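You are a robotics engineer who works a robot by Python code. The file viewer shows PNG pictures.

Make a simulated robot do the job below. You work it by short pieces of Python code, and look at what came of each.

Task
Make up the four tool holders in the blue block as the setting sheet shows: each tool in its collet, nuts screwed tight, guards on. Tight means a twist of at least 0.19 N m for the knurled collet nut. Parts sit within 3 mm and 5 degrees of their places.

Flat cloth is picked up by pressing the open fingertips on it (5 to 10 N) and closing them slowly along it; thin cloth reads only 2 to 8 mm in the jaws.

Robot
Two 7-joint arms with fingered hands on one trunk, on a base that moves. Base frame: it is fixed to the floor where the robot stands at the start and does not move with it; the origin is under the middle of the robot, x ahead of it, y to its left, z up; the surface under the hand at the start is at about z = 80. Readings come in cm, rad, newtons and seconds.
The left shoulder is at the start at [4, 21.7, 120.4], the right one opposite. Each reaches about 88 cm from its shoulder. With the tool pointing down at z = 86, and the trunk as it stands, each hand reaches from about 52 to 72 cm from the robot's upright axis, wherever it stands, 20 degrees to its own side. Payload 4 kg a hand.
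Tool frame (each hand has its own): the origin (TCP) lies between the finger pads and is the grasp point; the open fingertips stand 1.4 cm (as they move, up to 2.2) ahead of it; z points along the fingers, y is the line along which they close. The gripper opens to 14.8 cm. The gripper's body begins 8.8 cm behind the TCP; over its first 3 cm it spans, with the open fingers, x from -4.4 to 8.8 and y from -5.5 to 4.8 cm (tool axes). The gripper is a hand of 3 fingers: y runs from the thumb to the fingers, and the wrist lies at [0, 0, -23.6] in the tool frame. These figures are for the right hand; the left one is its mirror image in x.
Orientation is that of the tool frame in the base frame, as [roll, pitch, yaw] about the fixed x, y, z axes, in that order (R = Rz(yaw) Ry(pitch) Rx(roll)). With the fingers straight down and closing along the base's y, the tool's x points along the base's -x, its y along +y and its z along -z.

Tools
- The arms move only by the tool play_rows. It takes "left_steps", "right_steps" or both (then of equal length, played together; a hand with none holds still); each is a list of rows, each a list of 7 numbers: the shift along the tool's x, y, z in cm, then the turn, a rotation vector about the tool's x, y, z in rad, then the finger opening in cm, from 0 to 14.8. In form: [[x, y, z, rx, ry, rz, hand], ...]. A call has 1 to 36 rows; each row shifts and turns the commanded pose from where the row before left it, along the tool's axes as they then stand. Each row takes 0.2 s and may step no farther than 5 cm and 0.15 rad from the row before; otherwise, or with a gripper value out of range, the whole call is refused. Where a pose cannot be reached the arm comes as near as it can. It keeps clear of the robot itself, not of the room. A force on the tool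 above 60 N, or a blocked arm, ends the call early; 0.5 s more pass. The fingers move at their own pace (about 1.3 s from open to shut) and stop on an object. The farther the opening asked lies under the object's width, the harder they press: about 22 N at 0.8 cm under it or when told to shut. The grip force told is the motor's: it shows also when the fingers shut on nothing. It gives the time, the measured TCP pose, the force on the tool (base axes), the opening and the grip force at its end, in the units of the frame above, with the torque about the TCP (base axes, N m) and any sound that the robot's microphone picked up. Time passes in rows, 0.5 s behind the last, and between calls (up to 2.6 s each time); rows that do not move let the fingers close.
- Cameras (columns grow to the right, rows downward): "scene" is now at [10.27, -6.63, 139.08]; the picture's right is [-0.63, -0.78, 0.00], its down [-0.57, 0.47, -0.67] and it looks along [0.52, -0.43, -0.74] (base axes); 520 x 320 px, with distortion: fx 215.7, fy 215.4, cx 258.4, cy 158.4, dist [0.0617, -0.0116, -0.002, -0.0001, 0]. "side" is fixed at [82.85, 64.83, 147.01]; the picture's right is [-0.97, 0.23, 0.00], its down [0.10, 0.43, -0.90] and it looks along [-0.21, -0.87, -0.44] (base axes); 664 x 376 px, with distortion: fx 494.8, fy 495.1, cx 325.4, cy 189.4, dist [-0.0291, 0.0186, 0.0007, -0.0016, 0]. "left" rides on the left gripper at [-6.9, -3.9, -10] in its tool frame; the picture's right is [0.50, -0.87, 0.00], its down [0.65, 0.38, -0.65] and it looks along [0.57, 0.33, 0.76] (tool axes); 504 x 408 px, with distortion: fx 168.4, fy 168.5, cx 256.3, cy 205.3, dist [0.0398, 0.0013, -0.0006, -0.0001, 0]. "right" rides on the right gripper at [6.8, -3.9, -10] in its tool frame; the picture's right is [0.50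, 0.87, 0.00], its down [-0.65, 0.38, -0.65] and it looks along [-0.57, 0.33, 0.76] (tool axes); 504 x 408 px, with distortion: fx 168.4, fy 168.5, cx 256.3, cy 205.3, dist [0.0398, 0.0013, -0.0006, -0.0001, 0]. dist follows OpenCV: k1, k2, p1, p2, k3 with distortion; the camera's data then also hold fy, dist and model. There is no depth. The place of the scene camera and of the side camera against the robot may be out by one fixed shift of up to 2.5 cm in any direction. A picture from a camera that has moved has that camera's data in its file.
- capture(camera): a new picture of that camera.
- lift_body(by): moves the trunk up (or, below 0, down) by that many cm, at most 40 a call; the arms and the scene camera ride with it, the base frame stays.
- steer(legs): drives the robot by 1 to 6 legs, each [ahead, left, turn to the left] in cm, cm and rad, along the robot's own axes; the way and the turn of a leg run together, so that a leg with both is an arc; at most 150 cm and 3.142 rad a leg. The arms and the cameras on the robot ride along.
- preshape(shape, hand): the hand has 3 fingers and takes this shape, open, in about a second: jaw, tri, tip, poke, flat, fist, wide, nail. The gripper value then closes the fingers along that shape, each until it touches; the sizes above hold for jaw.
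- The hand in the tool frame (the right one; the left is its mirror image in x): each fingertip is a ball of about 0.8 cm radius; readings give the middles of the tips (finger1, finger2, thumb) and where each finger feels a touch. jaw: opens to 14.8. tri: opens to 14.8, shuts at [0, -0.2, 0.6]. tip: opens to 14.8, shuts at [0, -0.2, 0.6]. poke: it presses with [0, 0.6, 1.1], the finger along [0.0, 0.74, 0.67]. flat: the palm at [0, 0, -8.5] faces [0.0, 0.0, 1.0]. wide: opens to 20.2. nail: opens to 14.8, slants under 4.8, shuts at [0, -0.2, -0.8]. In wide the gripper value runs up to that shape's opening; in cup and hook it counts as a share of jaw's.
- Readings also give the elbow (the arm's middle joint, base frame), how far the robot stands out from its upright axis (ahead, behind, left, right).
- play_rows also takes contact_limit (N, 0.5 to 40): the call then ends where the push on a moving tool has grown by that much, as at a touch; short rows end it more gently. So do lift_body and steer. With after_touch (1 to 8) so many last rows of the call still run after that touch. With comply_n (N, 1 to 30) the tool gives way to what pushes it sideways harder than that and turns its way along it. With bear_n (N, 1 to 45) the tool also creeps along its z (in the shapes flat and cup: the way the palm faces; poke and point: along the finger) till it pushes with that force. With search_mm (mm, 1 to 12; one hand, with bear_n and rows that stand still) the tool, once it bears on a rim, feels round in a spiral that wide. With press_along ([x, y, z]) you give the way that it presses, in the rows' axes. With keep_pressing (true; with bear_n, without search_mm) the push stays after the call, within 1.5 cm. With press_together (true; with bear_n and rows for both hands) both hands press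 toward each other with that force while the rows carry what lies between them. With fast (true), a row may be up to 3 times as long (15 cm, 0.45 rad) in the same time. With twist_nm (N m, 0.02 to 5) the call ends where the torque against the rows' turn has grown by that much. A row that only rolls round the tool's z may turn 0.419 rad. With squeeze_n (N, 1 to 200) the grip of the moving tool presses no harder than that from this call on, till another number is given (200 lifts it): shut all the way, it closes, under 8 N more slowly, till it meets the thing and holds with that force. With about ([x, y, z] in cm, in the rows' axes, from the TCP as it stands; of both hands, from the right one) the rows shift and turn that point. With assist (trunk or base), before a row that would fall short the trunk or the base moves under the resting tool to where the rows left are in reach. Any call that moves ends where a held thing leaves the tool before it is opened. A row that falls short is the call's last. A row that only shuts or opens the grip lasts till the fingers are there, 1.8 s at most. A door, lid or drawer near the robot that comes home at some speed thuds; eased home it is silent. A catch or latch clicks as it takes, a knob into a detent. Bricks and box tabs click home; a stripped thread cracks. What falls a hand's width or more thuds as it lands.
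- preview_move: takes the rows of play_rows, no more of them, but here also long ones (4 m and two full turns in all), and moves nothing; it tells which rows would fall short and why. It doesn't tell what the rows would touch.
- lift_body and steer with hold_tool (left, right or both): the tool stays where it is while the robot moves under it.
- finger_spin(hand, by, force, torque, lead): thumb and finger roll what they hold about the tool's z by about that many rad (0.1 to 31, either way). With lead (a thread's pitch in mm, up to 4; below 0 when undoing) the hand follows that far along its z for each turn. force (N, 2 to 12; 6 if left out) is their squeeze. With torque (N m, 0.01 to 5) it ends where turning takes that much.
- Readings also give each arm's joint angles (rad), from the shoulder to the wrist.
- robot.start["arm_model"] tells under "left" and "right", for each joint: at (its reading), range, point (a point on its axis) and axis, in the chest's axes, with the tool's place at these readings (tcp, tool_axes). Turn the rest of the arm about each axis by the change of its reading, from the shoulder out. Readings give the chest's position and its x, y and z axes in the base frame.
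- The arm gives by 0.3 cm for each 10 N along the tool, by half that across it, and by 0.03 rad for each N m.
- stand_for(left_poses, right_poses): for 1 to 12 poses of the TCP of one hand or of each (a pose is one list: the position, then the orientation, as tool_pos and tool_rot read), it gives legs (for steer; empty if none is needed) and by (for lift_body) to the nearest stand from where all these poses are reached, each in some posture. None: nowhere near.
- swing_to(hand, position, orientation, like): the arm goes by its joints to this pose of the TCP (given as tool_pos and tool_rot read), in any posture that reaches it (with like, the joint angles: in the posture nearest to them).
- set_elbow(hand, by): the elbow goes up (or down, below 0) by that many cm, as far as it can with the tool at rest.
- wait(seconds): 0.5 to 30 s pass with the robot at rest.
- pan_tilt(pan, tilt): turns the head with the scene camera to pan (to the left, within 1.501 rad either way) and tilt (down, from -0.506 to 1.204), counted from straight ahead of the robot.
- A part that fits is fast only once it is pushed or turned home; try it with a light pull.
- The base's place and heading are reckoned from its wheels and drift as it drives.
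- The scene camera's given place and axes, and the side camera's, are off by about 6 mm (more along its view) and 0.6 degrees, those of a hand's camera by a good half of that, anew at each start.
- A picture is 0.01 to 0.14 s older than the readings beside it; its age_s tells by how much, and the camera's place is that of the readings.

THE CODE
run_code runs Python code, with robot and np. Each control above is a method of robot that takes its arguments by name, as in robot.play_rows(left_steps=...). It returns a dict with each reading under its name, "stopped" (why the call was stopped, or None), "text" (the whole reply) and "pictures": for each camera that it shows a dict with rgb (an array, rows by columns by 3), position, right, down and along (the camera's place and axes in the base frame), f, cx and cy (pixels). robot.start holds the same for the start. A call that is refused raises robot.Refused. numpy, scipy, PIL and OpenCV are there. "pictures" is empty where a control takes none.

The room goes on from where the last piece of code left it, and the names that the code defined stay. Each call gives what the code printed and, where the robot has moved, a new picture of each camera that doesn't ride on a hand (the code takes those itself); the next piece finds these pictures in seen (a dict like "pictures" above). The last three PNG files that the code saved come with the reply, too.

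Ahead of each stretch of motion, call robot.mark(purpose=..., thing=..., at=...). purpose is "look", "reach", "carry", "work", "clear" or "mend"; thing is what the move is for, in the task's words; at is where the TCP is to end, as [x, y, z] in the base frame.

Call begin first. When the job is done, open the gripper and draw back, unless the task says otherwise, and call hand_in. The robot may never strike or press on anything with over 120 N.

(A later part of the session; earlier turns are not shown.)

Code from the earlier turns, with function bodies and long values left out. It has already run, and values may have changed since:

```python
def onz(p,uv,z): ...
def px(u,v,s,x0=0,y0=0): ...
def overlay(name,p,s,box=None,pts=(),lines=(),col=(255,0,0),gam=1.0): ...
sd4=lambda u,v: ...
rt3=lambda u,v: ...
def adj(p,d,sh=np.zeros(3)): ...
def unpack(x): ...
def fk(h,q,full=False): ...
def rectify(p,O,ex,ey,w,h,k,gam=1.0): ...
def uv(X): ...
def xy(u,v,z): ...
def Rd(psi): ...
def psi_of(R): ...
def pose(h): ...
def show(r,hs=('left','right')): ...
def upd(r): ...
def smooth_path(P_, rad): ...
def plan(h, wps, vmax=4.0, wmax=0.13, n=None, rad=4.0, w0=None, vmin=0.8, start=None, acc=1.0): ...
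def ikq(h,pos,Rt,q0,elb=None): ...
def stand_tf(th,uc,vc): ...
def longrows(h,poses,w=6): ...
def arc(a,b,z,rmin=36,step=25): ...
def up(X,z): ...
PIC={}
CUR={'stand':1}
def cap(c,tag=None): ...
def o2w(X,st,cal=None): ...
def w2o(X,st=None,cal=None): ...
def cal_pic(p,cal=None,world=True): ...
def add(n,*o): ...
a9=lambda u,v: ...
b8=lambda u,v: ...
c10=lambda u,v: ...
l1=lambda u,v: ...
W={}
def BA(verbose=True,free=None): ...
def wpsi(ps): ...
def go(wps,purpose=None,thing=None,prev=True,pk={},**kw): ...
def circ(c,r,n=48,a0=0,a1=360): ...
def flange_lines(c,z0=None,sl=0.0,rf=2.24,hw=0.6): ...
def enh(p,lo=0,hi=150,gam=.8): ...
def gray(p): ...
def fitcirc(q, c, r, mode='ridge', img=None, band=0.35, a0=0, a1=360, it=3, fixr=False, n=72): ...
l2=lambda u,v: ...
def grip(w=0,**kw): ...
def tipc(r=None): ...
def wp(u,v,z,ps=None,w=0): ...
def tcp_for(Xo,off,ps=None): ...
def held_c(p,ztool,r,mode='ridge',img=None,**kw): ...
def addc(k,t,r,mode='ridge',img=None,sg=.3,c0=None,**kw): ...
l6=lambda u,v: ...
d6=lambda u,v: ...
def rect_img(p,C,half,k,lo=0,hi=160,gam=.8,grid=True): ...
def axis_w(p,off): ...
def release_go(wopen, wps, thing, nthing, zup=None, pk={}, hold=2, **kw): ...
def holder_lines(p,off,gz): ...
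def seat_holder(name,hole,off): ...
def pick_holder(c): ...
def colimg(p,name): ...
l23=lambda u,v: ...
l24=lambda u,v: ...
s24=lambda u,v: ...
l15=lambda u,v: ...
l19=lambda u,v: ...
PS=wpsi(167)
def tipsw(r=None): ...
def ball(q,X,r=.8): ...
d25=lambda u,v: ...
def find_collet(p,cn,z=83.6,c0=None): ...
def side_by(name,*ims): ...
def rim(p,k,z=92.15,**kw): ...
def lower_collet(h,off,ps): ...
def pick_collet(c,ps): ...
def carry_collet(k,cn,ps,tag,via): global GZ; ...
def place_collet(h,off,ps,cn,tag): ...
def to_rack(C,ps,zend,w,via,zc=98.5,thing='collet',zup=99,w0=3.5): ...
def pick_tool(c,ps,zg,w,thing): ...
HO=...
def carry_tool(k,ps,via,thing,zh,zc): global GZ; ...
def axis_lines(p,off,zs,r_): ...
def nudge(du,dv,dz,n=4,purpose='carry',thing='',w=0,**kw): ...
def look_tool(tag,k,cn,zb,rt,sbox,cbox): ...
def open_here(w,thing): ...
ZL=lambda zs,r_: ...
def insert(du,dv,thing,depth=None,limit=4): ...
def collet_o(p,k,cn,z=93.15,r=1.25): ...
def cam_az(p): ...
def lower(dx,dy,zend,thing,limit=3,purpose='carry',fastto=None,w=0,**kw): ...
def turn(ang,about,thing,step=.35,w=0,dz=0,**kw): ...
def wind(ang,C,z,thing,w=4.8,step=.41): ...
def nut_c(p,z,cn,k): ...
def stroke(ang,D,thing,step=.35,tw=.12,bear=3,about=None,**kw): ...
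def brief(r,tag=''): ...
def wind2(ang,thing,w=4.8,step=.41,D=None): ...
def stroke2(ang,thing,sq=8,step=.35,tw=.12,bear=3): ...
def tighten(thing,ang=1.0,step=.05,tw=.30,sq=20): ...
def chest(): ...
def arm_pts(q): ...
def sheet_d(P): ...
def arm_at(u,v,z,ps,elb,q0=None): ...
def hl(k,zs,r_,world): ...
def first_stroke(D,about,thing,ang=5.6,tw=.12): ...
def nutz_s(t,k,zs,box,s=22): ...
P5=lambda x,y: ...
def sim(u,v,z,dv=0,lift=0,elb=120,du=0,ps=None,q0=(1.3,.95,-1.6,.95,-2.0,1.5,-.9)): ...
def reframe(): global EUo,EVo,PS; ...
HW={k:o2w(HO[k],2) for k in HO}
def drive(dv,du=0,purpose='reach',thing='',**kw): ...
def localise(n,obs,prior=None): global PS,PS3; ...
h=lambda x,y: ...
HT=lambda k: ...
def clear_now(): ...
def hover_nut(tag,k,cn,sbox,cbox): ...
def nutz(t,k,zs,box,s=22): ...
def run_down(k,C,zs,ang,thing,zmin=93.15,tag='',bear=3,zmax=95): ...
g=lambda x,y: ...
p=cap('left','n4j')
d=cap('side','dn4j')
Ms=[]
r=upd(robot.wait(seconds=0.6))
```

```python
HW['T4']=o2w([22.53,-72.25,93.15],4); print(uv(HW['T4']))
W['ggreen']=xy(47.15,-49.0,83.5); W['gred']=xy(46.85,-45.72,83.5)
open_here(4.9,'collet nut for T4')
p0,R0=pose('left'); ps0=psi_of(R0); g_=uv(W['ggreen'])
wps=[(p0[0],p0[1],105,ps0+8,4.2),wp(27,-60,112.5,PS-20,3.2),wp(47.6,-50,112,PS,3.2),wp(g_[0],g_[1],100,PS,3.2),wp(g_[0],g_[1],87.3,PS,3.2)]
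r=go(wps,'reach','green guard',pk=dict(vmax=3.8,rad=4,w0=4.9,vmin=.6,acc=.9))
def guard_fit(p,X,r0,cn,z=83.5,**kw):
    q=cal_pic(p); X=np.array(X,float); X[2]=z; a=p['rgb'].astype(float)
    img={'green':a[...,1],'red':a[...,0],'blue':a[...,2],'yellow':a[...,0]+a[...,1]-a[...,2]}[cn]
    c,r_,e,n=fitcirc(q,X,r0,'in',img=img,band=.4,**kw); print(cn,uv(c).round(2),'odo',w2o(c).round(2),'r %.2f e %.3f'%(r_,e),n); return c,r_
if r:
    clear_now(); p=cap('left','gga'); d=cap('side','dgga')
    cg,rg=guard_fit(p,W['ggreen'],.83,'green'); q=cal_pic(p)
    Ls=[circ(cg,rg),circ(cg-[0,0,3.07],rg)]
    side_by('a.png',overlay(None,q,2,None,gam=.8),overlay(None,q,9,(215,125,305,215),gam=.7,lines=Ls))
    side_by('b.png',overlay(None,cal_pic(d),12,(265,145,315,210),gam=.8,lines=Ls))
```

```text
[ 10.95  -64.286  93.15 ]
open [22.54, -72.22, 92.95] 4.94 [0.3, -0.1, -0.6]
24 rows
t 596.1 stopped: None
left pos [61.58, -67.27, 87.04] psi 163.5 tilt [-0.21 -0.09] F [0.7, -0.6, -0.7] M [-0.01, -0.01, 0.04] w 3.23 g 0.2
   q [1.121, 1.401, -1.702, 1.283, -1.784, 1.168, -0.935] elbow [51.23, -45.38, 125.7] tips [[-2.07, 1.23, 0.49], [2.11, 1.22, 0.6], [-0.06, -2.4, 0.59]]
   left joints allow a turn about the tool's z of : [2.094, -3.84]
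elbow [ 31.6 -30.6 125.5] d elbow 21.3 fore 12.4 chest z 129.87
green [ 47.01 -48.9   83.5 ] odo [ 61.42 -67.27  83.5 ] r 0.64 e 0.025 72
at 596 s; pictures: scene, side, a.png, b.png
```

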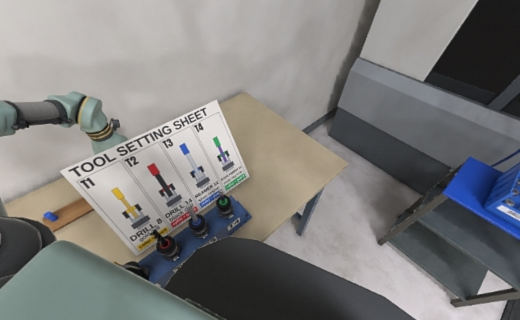

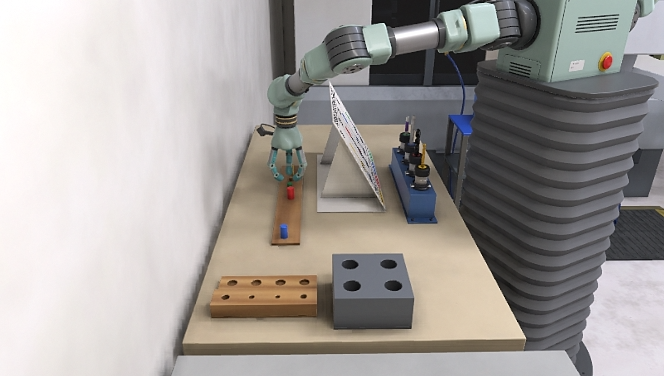

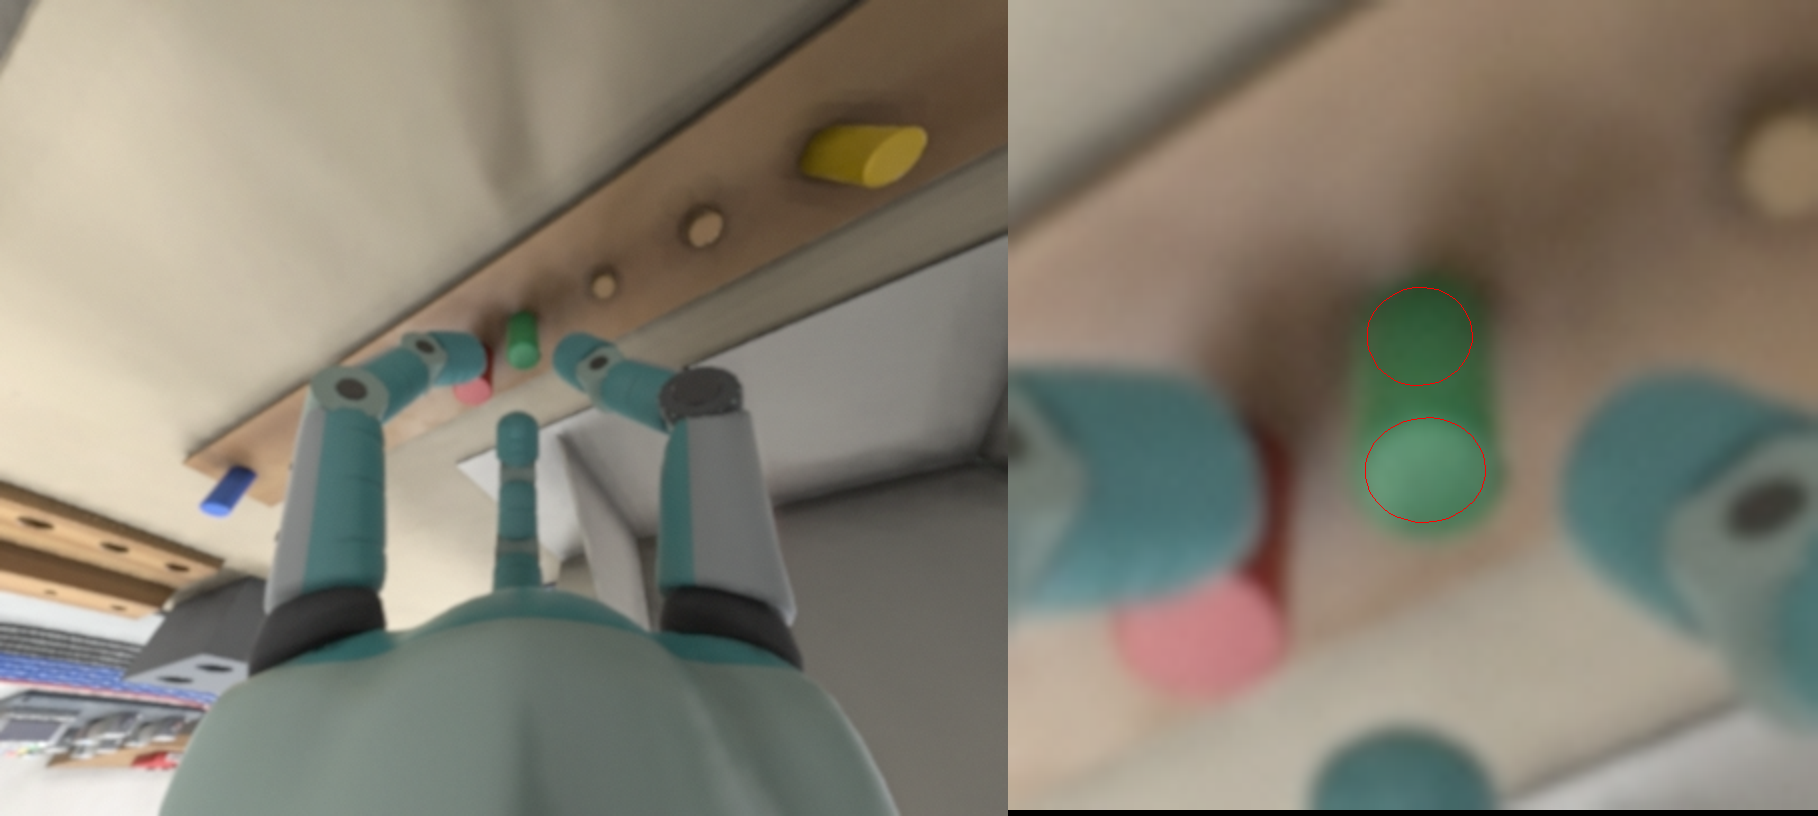

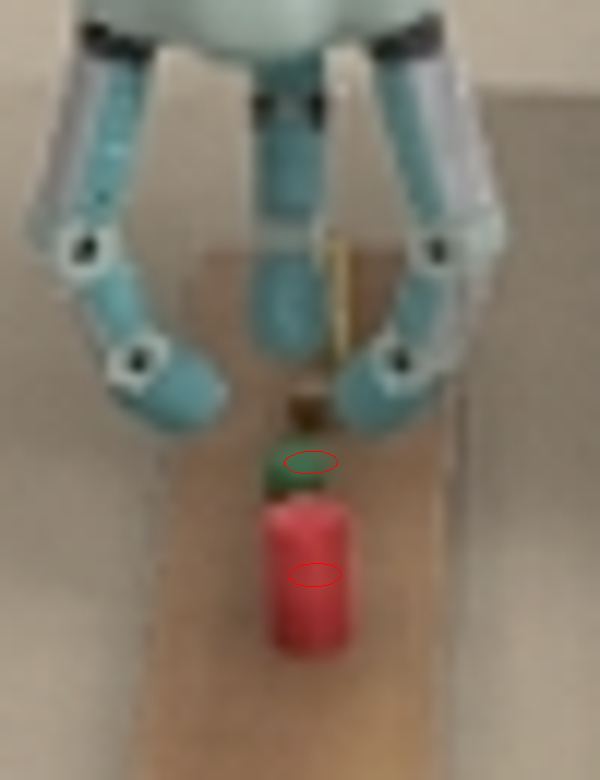

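```python
def guard_fit(p,X,r0,cn,z=83.5,world=True):
    q=cal_pic(p,world=world); X=np.array(X,float); X[2]=z; d=q['position']-X; az=np.degrees(np.arctan2(d[1],d[0]))
    c,r_,e,n=fitcirc(q,X,r0,'in',img=colimg(p,cn),band=.4,a0=az+85,a1=az+275); c2,_,e2,_=fitcirc(q,c,r0,'in',img=colimg(p,cn),band=.3,a0=az+85,a1=az+275,fixr=True)
    print(cn,'free',c.round(2),'r %.2f e %.3f'%(r_,e),'fixed',c2.round(2),n); return c2
def grip_off(p,c):   # guard centre in the tool frame
    return (p['tR'].T@(np.array(c)-p['tp']))
cg=guard_fit(PIC['gga'],w2o(cg),.82,'green',world=False)
T=tcp_for(cg,(-.03,-.1))
r=go([(T[0],T[1],85.6,PS,2.9),(T[0],T[1],83.1,PS,2.7)],'reach','green guard',pk=dict(vmax=.9,vmin=.35,acc=.3,rad=.6,w0=3.2))
clear_now(); p=cap('left','ggb'); d=cap('side','dggb')
c1=guard_fit(p,cg,.82,'green',world=False); print('in tool',grip_off(p,c1).round(2),tipc())
q=cal_pic(p,world=False); Ls=[circ(c1,.82),circ(c1-[0,0,3.07],.82)]
side_by('a.png',overlay(None,q,9,(205,135,315,245),gam=.7,lines=Ls),overlay(None,cal_pic(d),14,(265,150,315,210),gam=.8))
```

```text
green free [ 61.35 -67.25  83.5 ] r 0.78 e 0.019 fixed [ 61.38 -67.28  83.5 ] 72
7 rows
t 598.7 stopped: None
left pos [61.26, -67.18, 83.19] psi 163.9 tilt [0.03 0.32] F [0.4, -0.2, 1.0] M [-0.01, 0.0, 0.01] w 2.84 g 0.0
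   q [1.031, 1.337, -1.709, 1.216, -1.731, 1.065, -0.908] elbow [50.89, -47.39, 123.49] tips [[-1.87, 0.98, 0.46], [1.98, 1.12, 0.5], [-0.04, -2.11, 0.58]]
   left joints allow a turn about the tool's z of : [2.094, -3.84]
elbow [ 31.7 -32.2 123.6] d elbow 19.0 fore 10.0 chest z 129.87
green free [ 61.26 -67.16  83.5 ] r 0.80 e 0.014 fixed [ 61.28 -67.18  83.5 ] 72
in tool [-0.02  0.01 -0.31] (array([0.091, 0.055]), np.float64(2.1685644806472983), np.float64(0.5133333333333333))
at 599 s; pictures: scene, side, a.png
```

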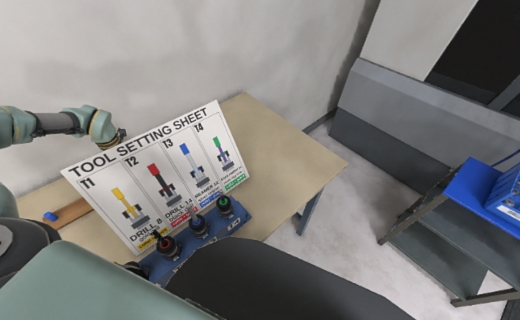

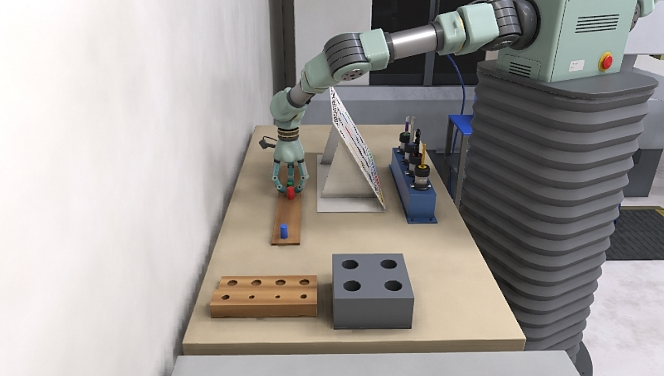

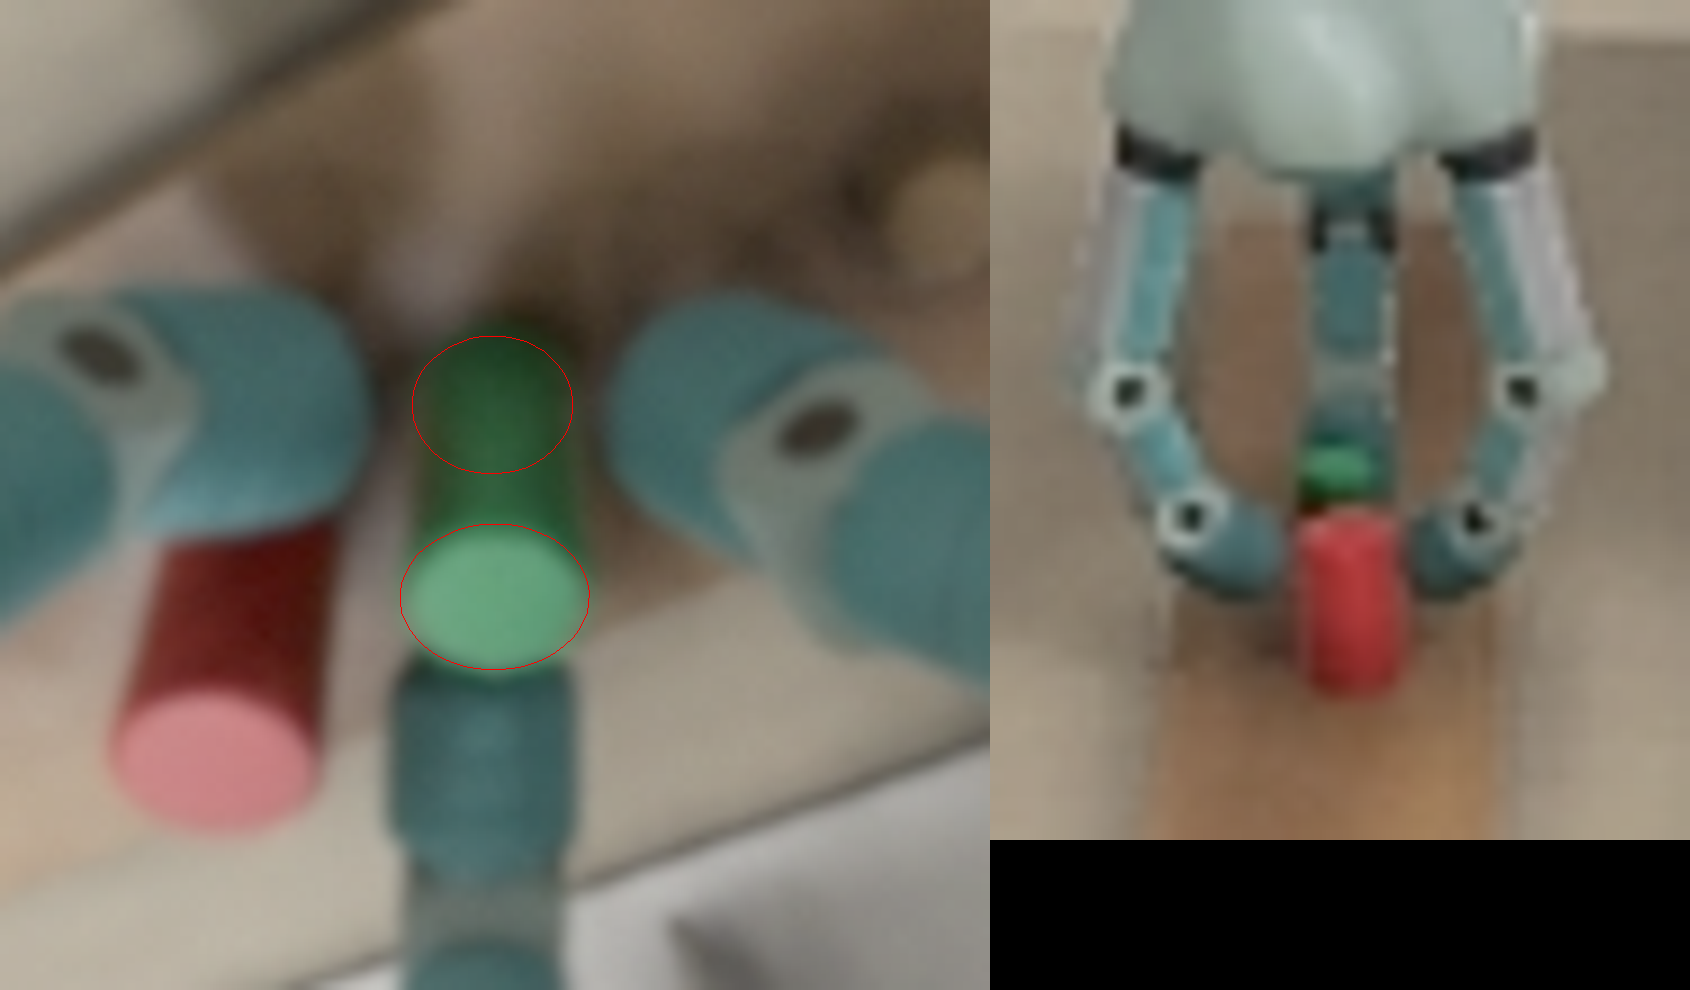

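```python
r=grip(0,squeeze_n=7); GG=pose('left')[0][2]; print(tipc())
p=cap('left','ggc'); d=cap('side','dggc')
c2=guard_fit(p,c1,.82,'green',world=False); print('in tool',grip_off(p,c2).round(2))
side_by('a.png',overlay(None,cal_pic(PIC['ggb']),9,(215,135,305,245),gam=.7),overlay(None,cal_pic(p),9,(215,135,305,245),gam=.7))
```

```text
t 599.9 stopped: None
left pos [61.24, -67.15, 83.22] psi 163.9 tilt [0.03 0.32] F [-0.5, -0.3, 0.0] M [0.0, -0.02, 0.0] w 1.51 g 3.2
   q [1.033, 1.339, -1.709, 1.216, -1.731, 1.065, -0.908] elbow [50.89, -47.39, 123.49] tips [[-1.51, 0.9, 0.61], [1.04, 0.67, 0.65], [0.05, -1.59, 0.61]]
   left_mean force : [0.0, -0.09, -0.03]
   left_touch : [[-0.85, 0.54, 0.58], [0.52, 0.26, 0.61], [-0.12, -0.92, 0.57]]
   right_mean force : [-0.11, 0.0, -0.11]
   left joints allow a turn about the tool's z of : [2.094, -3.84]
(array([-0.313, -0.084]), np.float64(1.5492343909357331), np.float64(0.6233333333333334))
green free [ 61.42 -67.06  83.5 ] r 0.83 e 0.020 fixed [ 61.42 -67.06  83.5 ] 72
in tool [-0.15  0.14 -0.28]
at 600 s; pictures: scene, side, a.png
```

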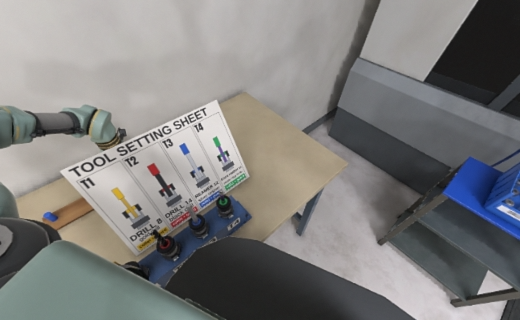

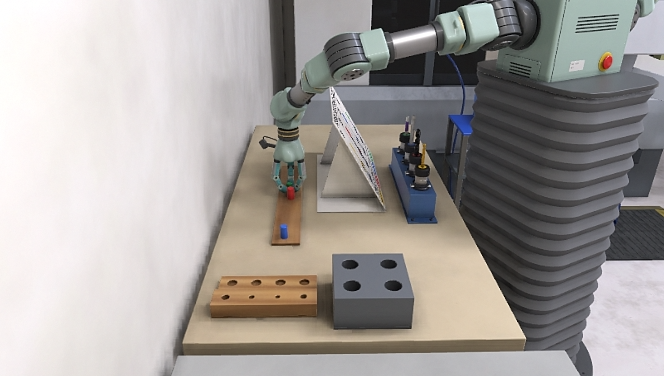

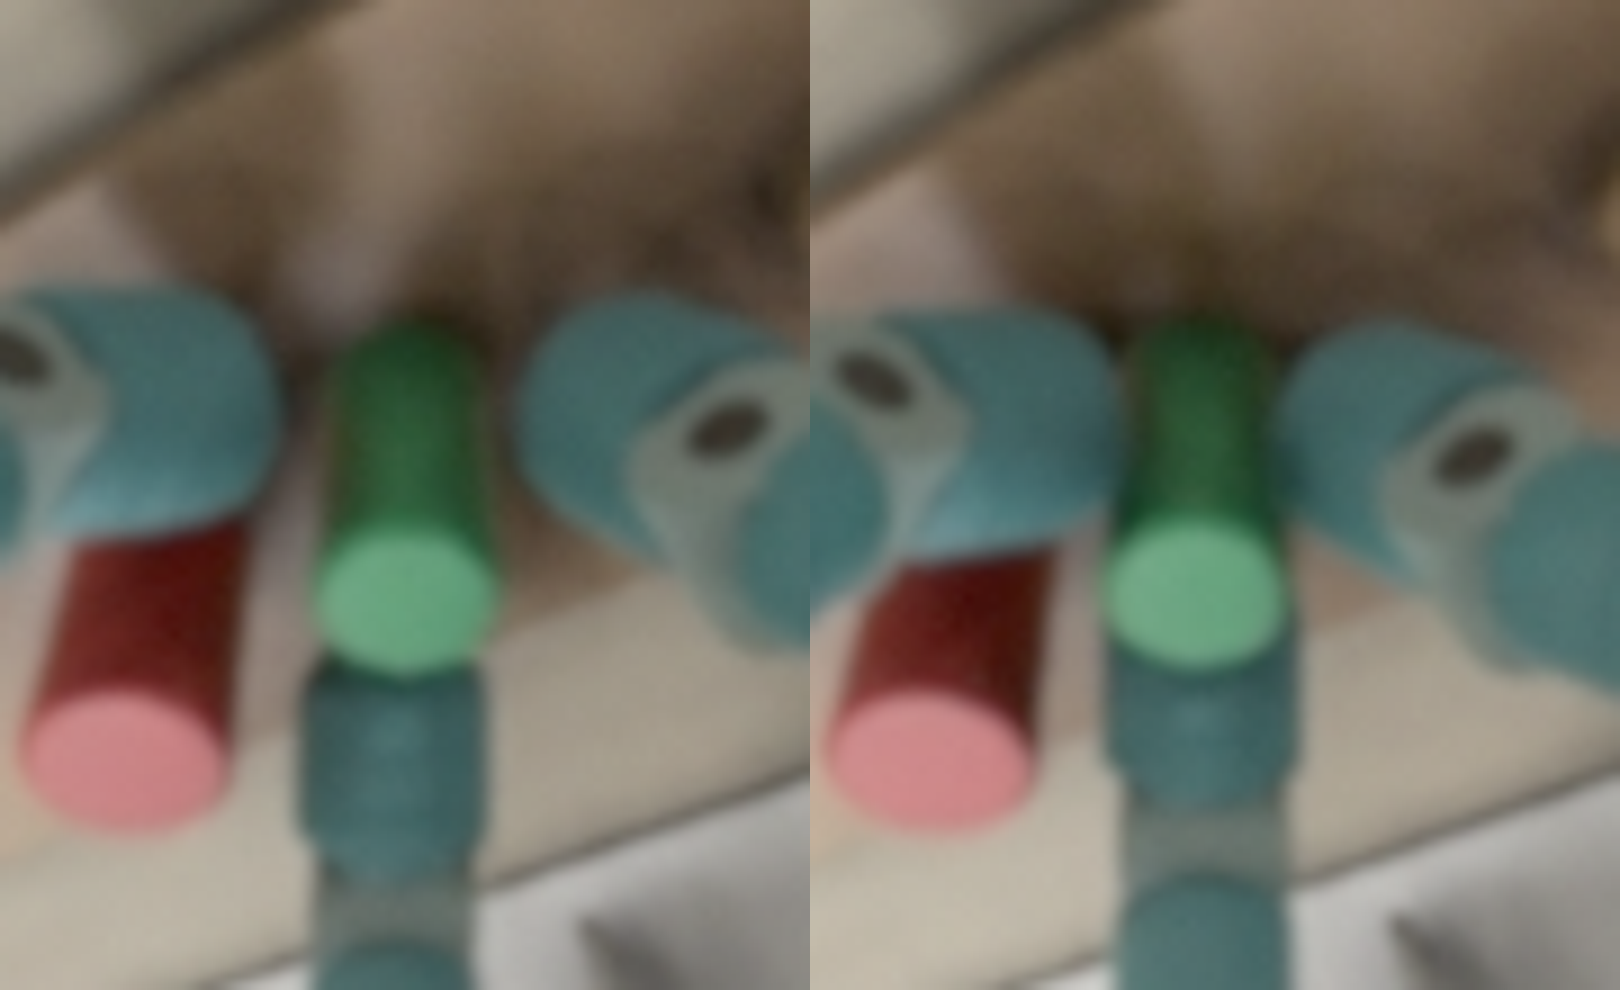

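```python
p0,_=pose('left'); PG=PS+30
T=tcp_for(HO['T4']*0+w2o(HW['T4']),(-0.2,0.03),PG)
wps=[(p0[0],p0[1],88.5,PS,0),(p0[0],p0[1],113,PS+8,0),wp(27,-59,113,PS+20,0),(T[0],T[1],109,PG,0),(T[0],T[1],103.9,PG,0)]
r=go(wps,'carry','green guard',pk=dict(vmax=3.6,rad=4.0,vmin=.4,acc=.7),squeeze_n=10)
if r:
    clear_now(); print(tipc()); p=cap('left','ggd'); d=cap('side','dggd'); s=cap('scene','sggd')
    side_by('a.png',overlay(None,cal_pic(p),10,(220,115,300,225),gam=.7),overlay(None,cal_pic(d),20,(392,95,428,150),gam=.7))
    side_by('b.png',overlay(None,cal_pic(s),14,(190,160,255,235),gam=.7))
```

```text
26 rows
t 606.3 stopped: None
left pos [22.32, -72.27, 104.06] psi -166.5 tilt [ 0.26 -0.09] F [-0.3, -0.2, 0.7] M [0.02, -0.03, 0.0] w 1.54 g 6.8
   q [1.325, 0.997, -1.358, 2.447, -2.358, 2.066, 0.784] elbow [47.11, -60.35, 124.94] tips [[-1.23, 0.89, 0.53], [0.94, 0.61, 0.53], [0.04, -1.21, 0.49]]
   left_touch : [[-0.79, 0.48, 0.54], [0.54, 0.35, 0.54], [-0.04, -0.79, 0.55]]
   left joints allow a turn about the tool's z of : [4.189, -2.618]
elbow [ 31.8 -45.9 125.1] d elbow 19.4 fore 19.4 chest z 129.91
(array([-0.234,  0.058]), np.float64(1.2974755603362653), np.float64(0.5166666666666667))
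at 606 s; pictures: scene, side, a.png, b.png
```

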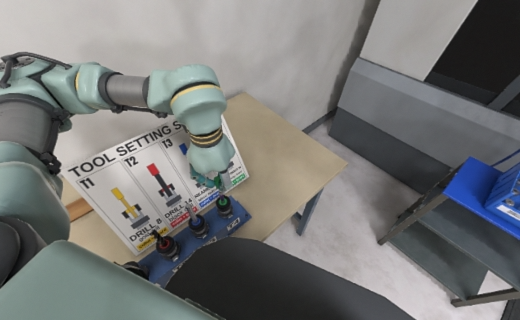

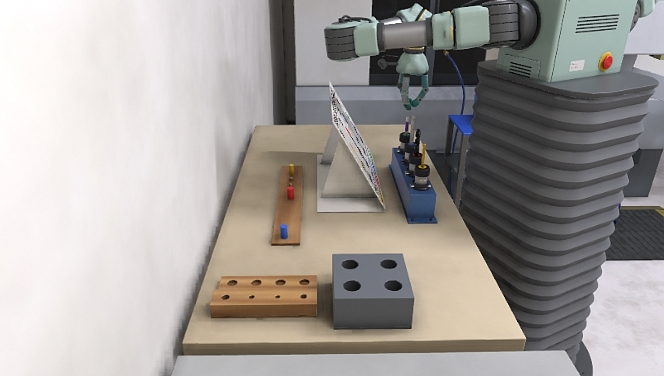

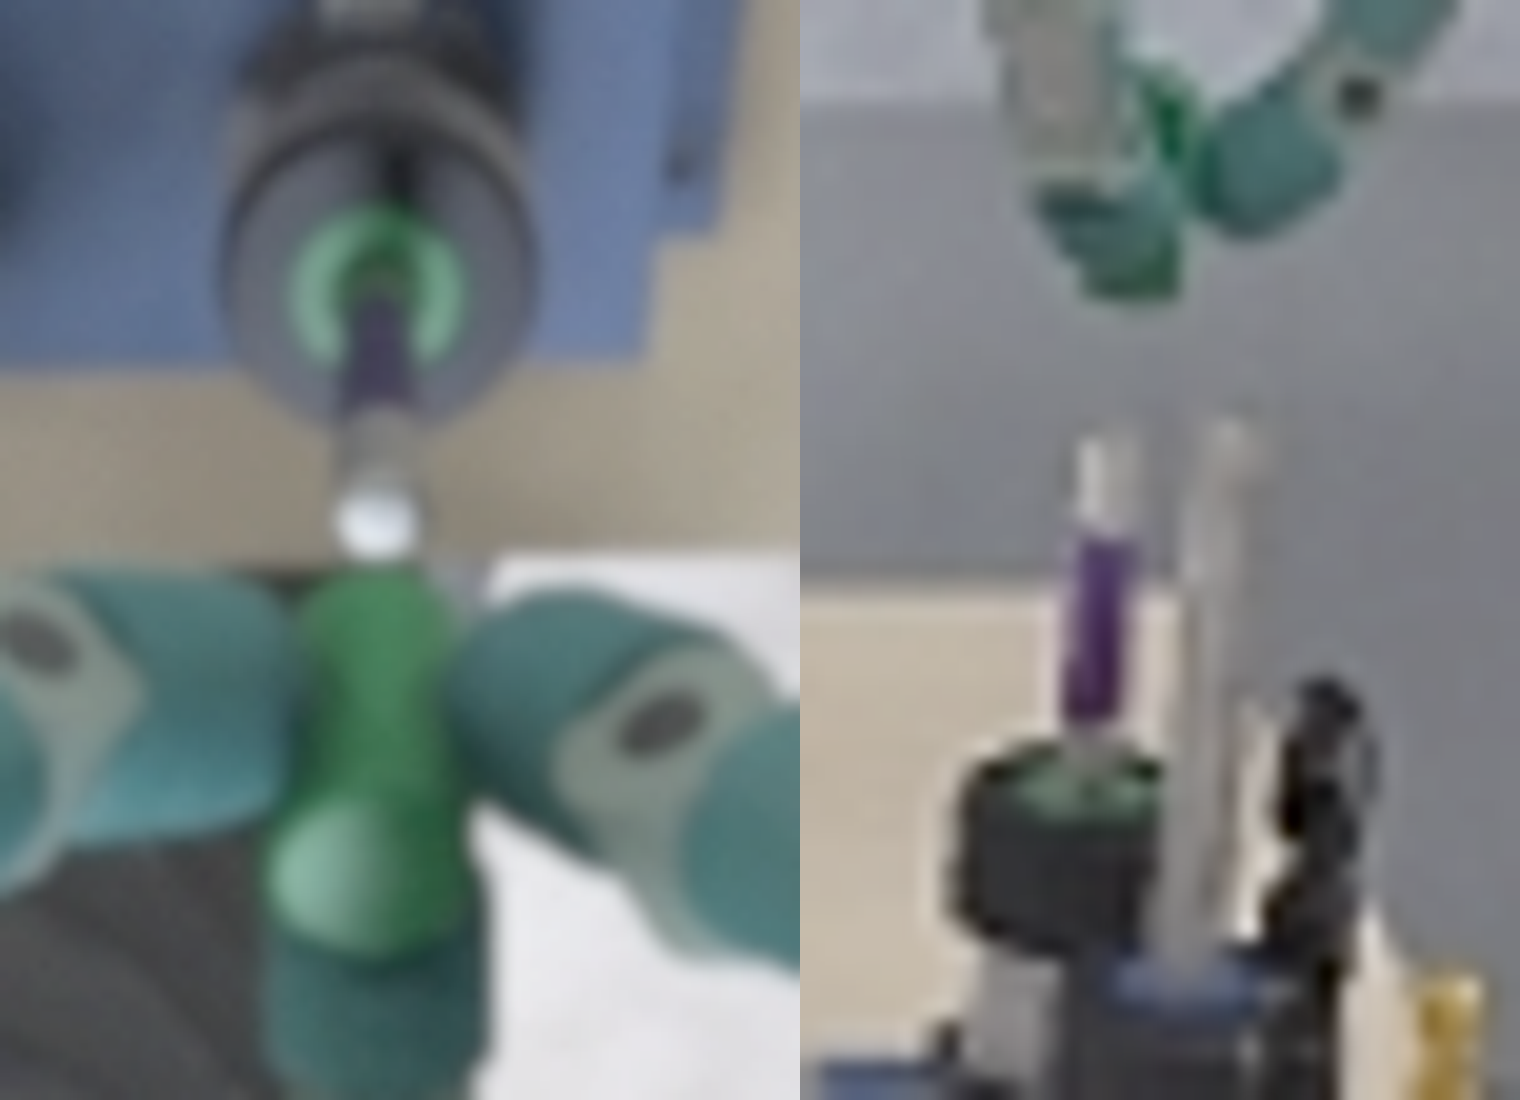

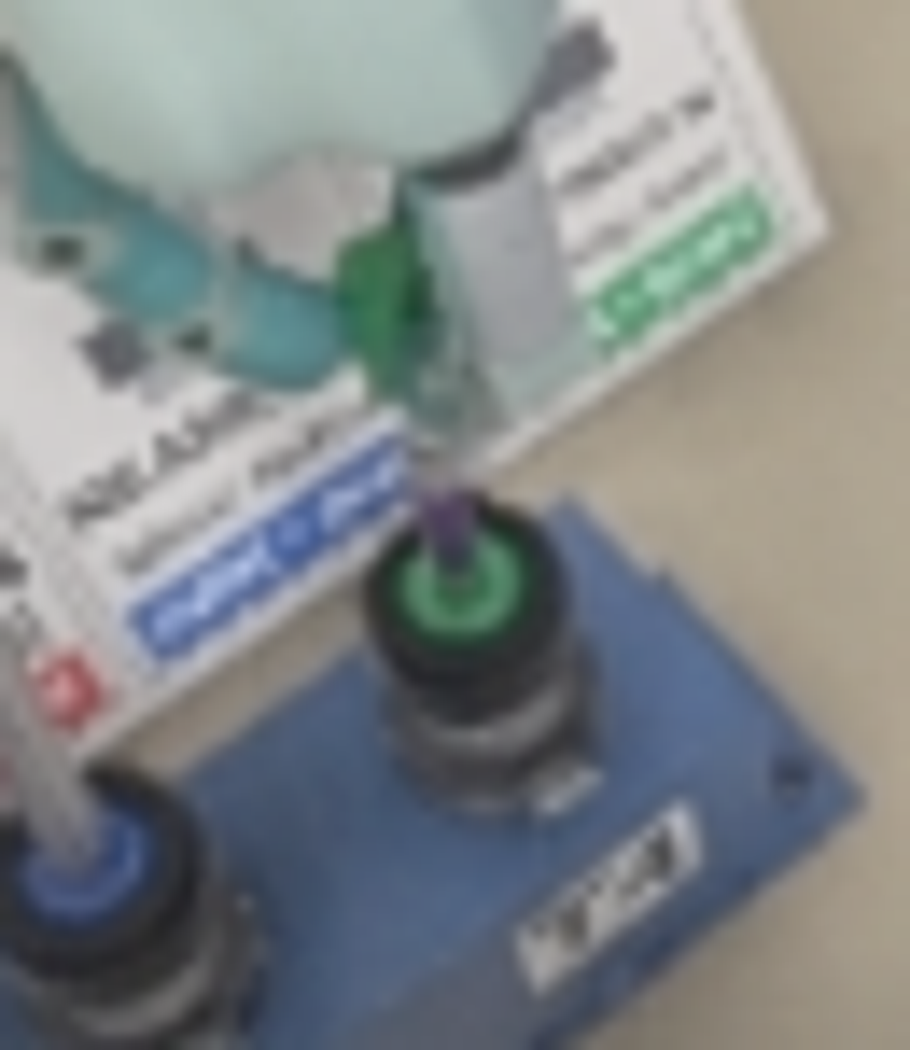

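```python
def guard_pose(p,cn,r0,ztop,zbot):
    # ztop,zbot: tool-frame z of the guard's top and mouth
    q=cal_pic(p,world=False); img=colimg(p,cn); out=[]
    for zt,(a0,a1) in ((ztop,(100,260)),(zbot,(-50,50))):
        X=p['tp']+p['tR']@np.array([-.2,0,zt]); d=q['position']-X; az=np.degrees(np.arctan2(d[1],d[0]))
        c,r_,e,n=fitcirc(q,X,r0,'in',img=img,band=.45,a0=az+a0,a1=az+a1,fixr=True); out.append(c); print('  z',zt,c.round(2),'tool',grip_off(p,c).round(2),round(e,3),n)
    return out
p=PIC['ggd']; q=cal_pic(p,world=False)
top,bot=guard_pose(p,'green',.81,GG-83.62,GG-80.43)
for z in (98.8,99.0,99.2): print(z,onz(q,px(378,520,10,220,115),z).round(2))
cc,r_,e,n=fitcirc(q,[*HO['T4'][:2],93.25],1.02,'in',img=colimg(p,'green'),band=.4); print('collet',cc.round(2),r_)
print('top by eye',onz(q,px(368,878,10,220,115),top[2]).round(2))
dq=cal_pic(PIC['dggd']); tipw=o2w(onz(q,px(378,520,10,220,115),99.0),4)
L=[circ(top,.81),circ(bot,.81),circ(onz(q,px(378,520,10,220,115),99.0),.5)]
side_by('a.png',overlay(None,q,10,(220,115,300,225),gam=.7,lines=L),overlay(None,dq,20,(392,95,428,150),gam=.7,lines=[o2w(l,4) for l in L]))
```

```text
z -0.4000000000000057 [ 22.44 -72.02 104.46] tool [-0.18  0.22 -0.4 ] 0.038 72
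  z 2.789999999999992 [ 22.45 -72.12 101.27] tool [-0.15  0.12  2.79] 0.018 72
98.8 [ 22.44 -72.15  98.8 ]
99.0 [ 22.54 -72.17  99.  ]
99.2 [ 22.64 -72.2   99.2 ]
collet [ 22.6  -72.19  93.25] 1.0994097982596291
top by eye [ 22.38 -72.03 104.46]
at 606 s; pictures: a.png
```

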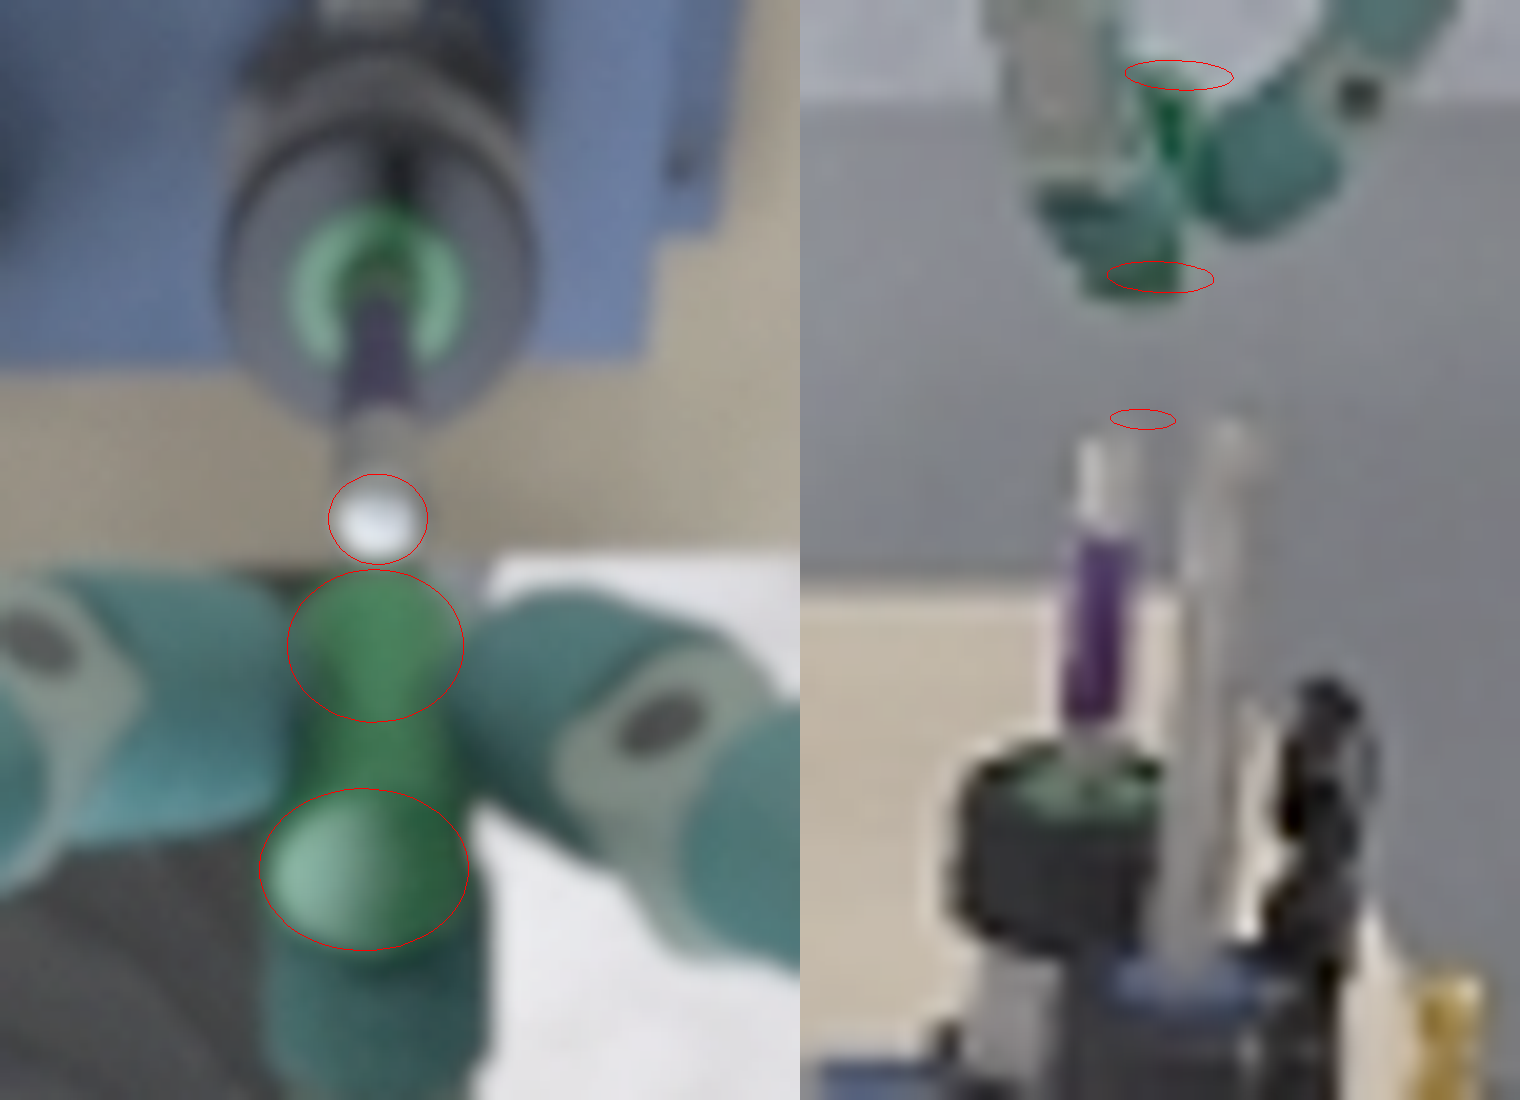

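```python
def shift(dx,dy,dz,n,thing,purpose='carry',w=0,**kw):
    p0,R0=pose('left'); D=np.array([dx,dy,dz]); d_=R0.T@D/n
    robot.mark(purpose=purpose,thing=thing,at=[float(round(a,2)) for a in p0+D])
    r=upd(robot.play_rows(left_steps=[[*map(float,d_),0,0,0,w]]*n,**kw)); brief(r,'shift'); print('moved',(pose('left')[0]-p0).round(2)); return r
def look_guard(tag,k,cn,r0,rt,ztip,sbox,hbox=(225,125,295,225)):
    p=cap('left',tag); d=cap('side','d'+tag); q=cal_pic(p,world=False); st=CUR['stand']
    top,bot=guard_pose(p,cn,r0,GG-83.62,GG-80.43)
    cc,r_,e,n=fitcirc(q,[*w2o(HW[k])[:2],93.25],1.08,'in',img=colimg(p,cn),band=.45); print('collet',cc.round(2),round(r_,2),round(e,3),'mouth->collet',(cc-bot)[:2].round(2))
    L=[circ(bot,r0)]+[circ([bot[0],bot[1],z],rt) for z in (ztip,ztip-2,ztip-4)]
    side_by('a.png',overlay(None,q,10,hbox,gam=.7),overlay(None,q,10,hbox,gam=.7,lines=L))
    side_by('b.png',overlay(None,cal_pic(d),24,sbox,gam=.7),overlay(None,cal_pic(d),24,sbox,gam=.7,lines=[o2w(l,st) for l in L]))
    return bot,cc
r=shift(.08,-.05,-1.85,4,'green guard')
bot,cc=look_guard('gge','T4','green',.81,.5,99.0,(394,100,424,140))
```

```text
shift t 607.5 [ 22.44 -72.41 102.39] psi -167 F [0.3, 0.8, 0.4] M [-0.01, 0.02, -0.02] w 1.53 g 7.1 q7 0.784 elb 124.26 | None {}
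moved [ 0.12 -0.14 -1.67]
  z -0.4000000000000057 [ 22.71 -72.23 102.79] tool [-0.31  0.11 -0.4 ] 0.031 72
  z 2.789999999999992 [ 22.62 -72.35  99.6 ] tool [-0.18  0.02  2.79] 0.003 72
collet [ 22.55 -72.26  93.25] 1.1 0.023 mouth->collet [-0.07  0.09]
at 608 s; pictures: scene, side, a.png, b.png
```

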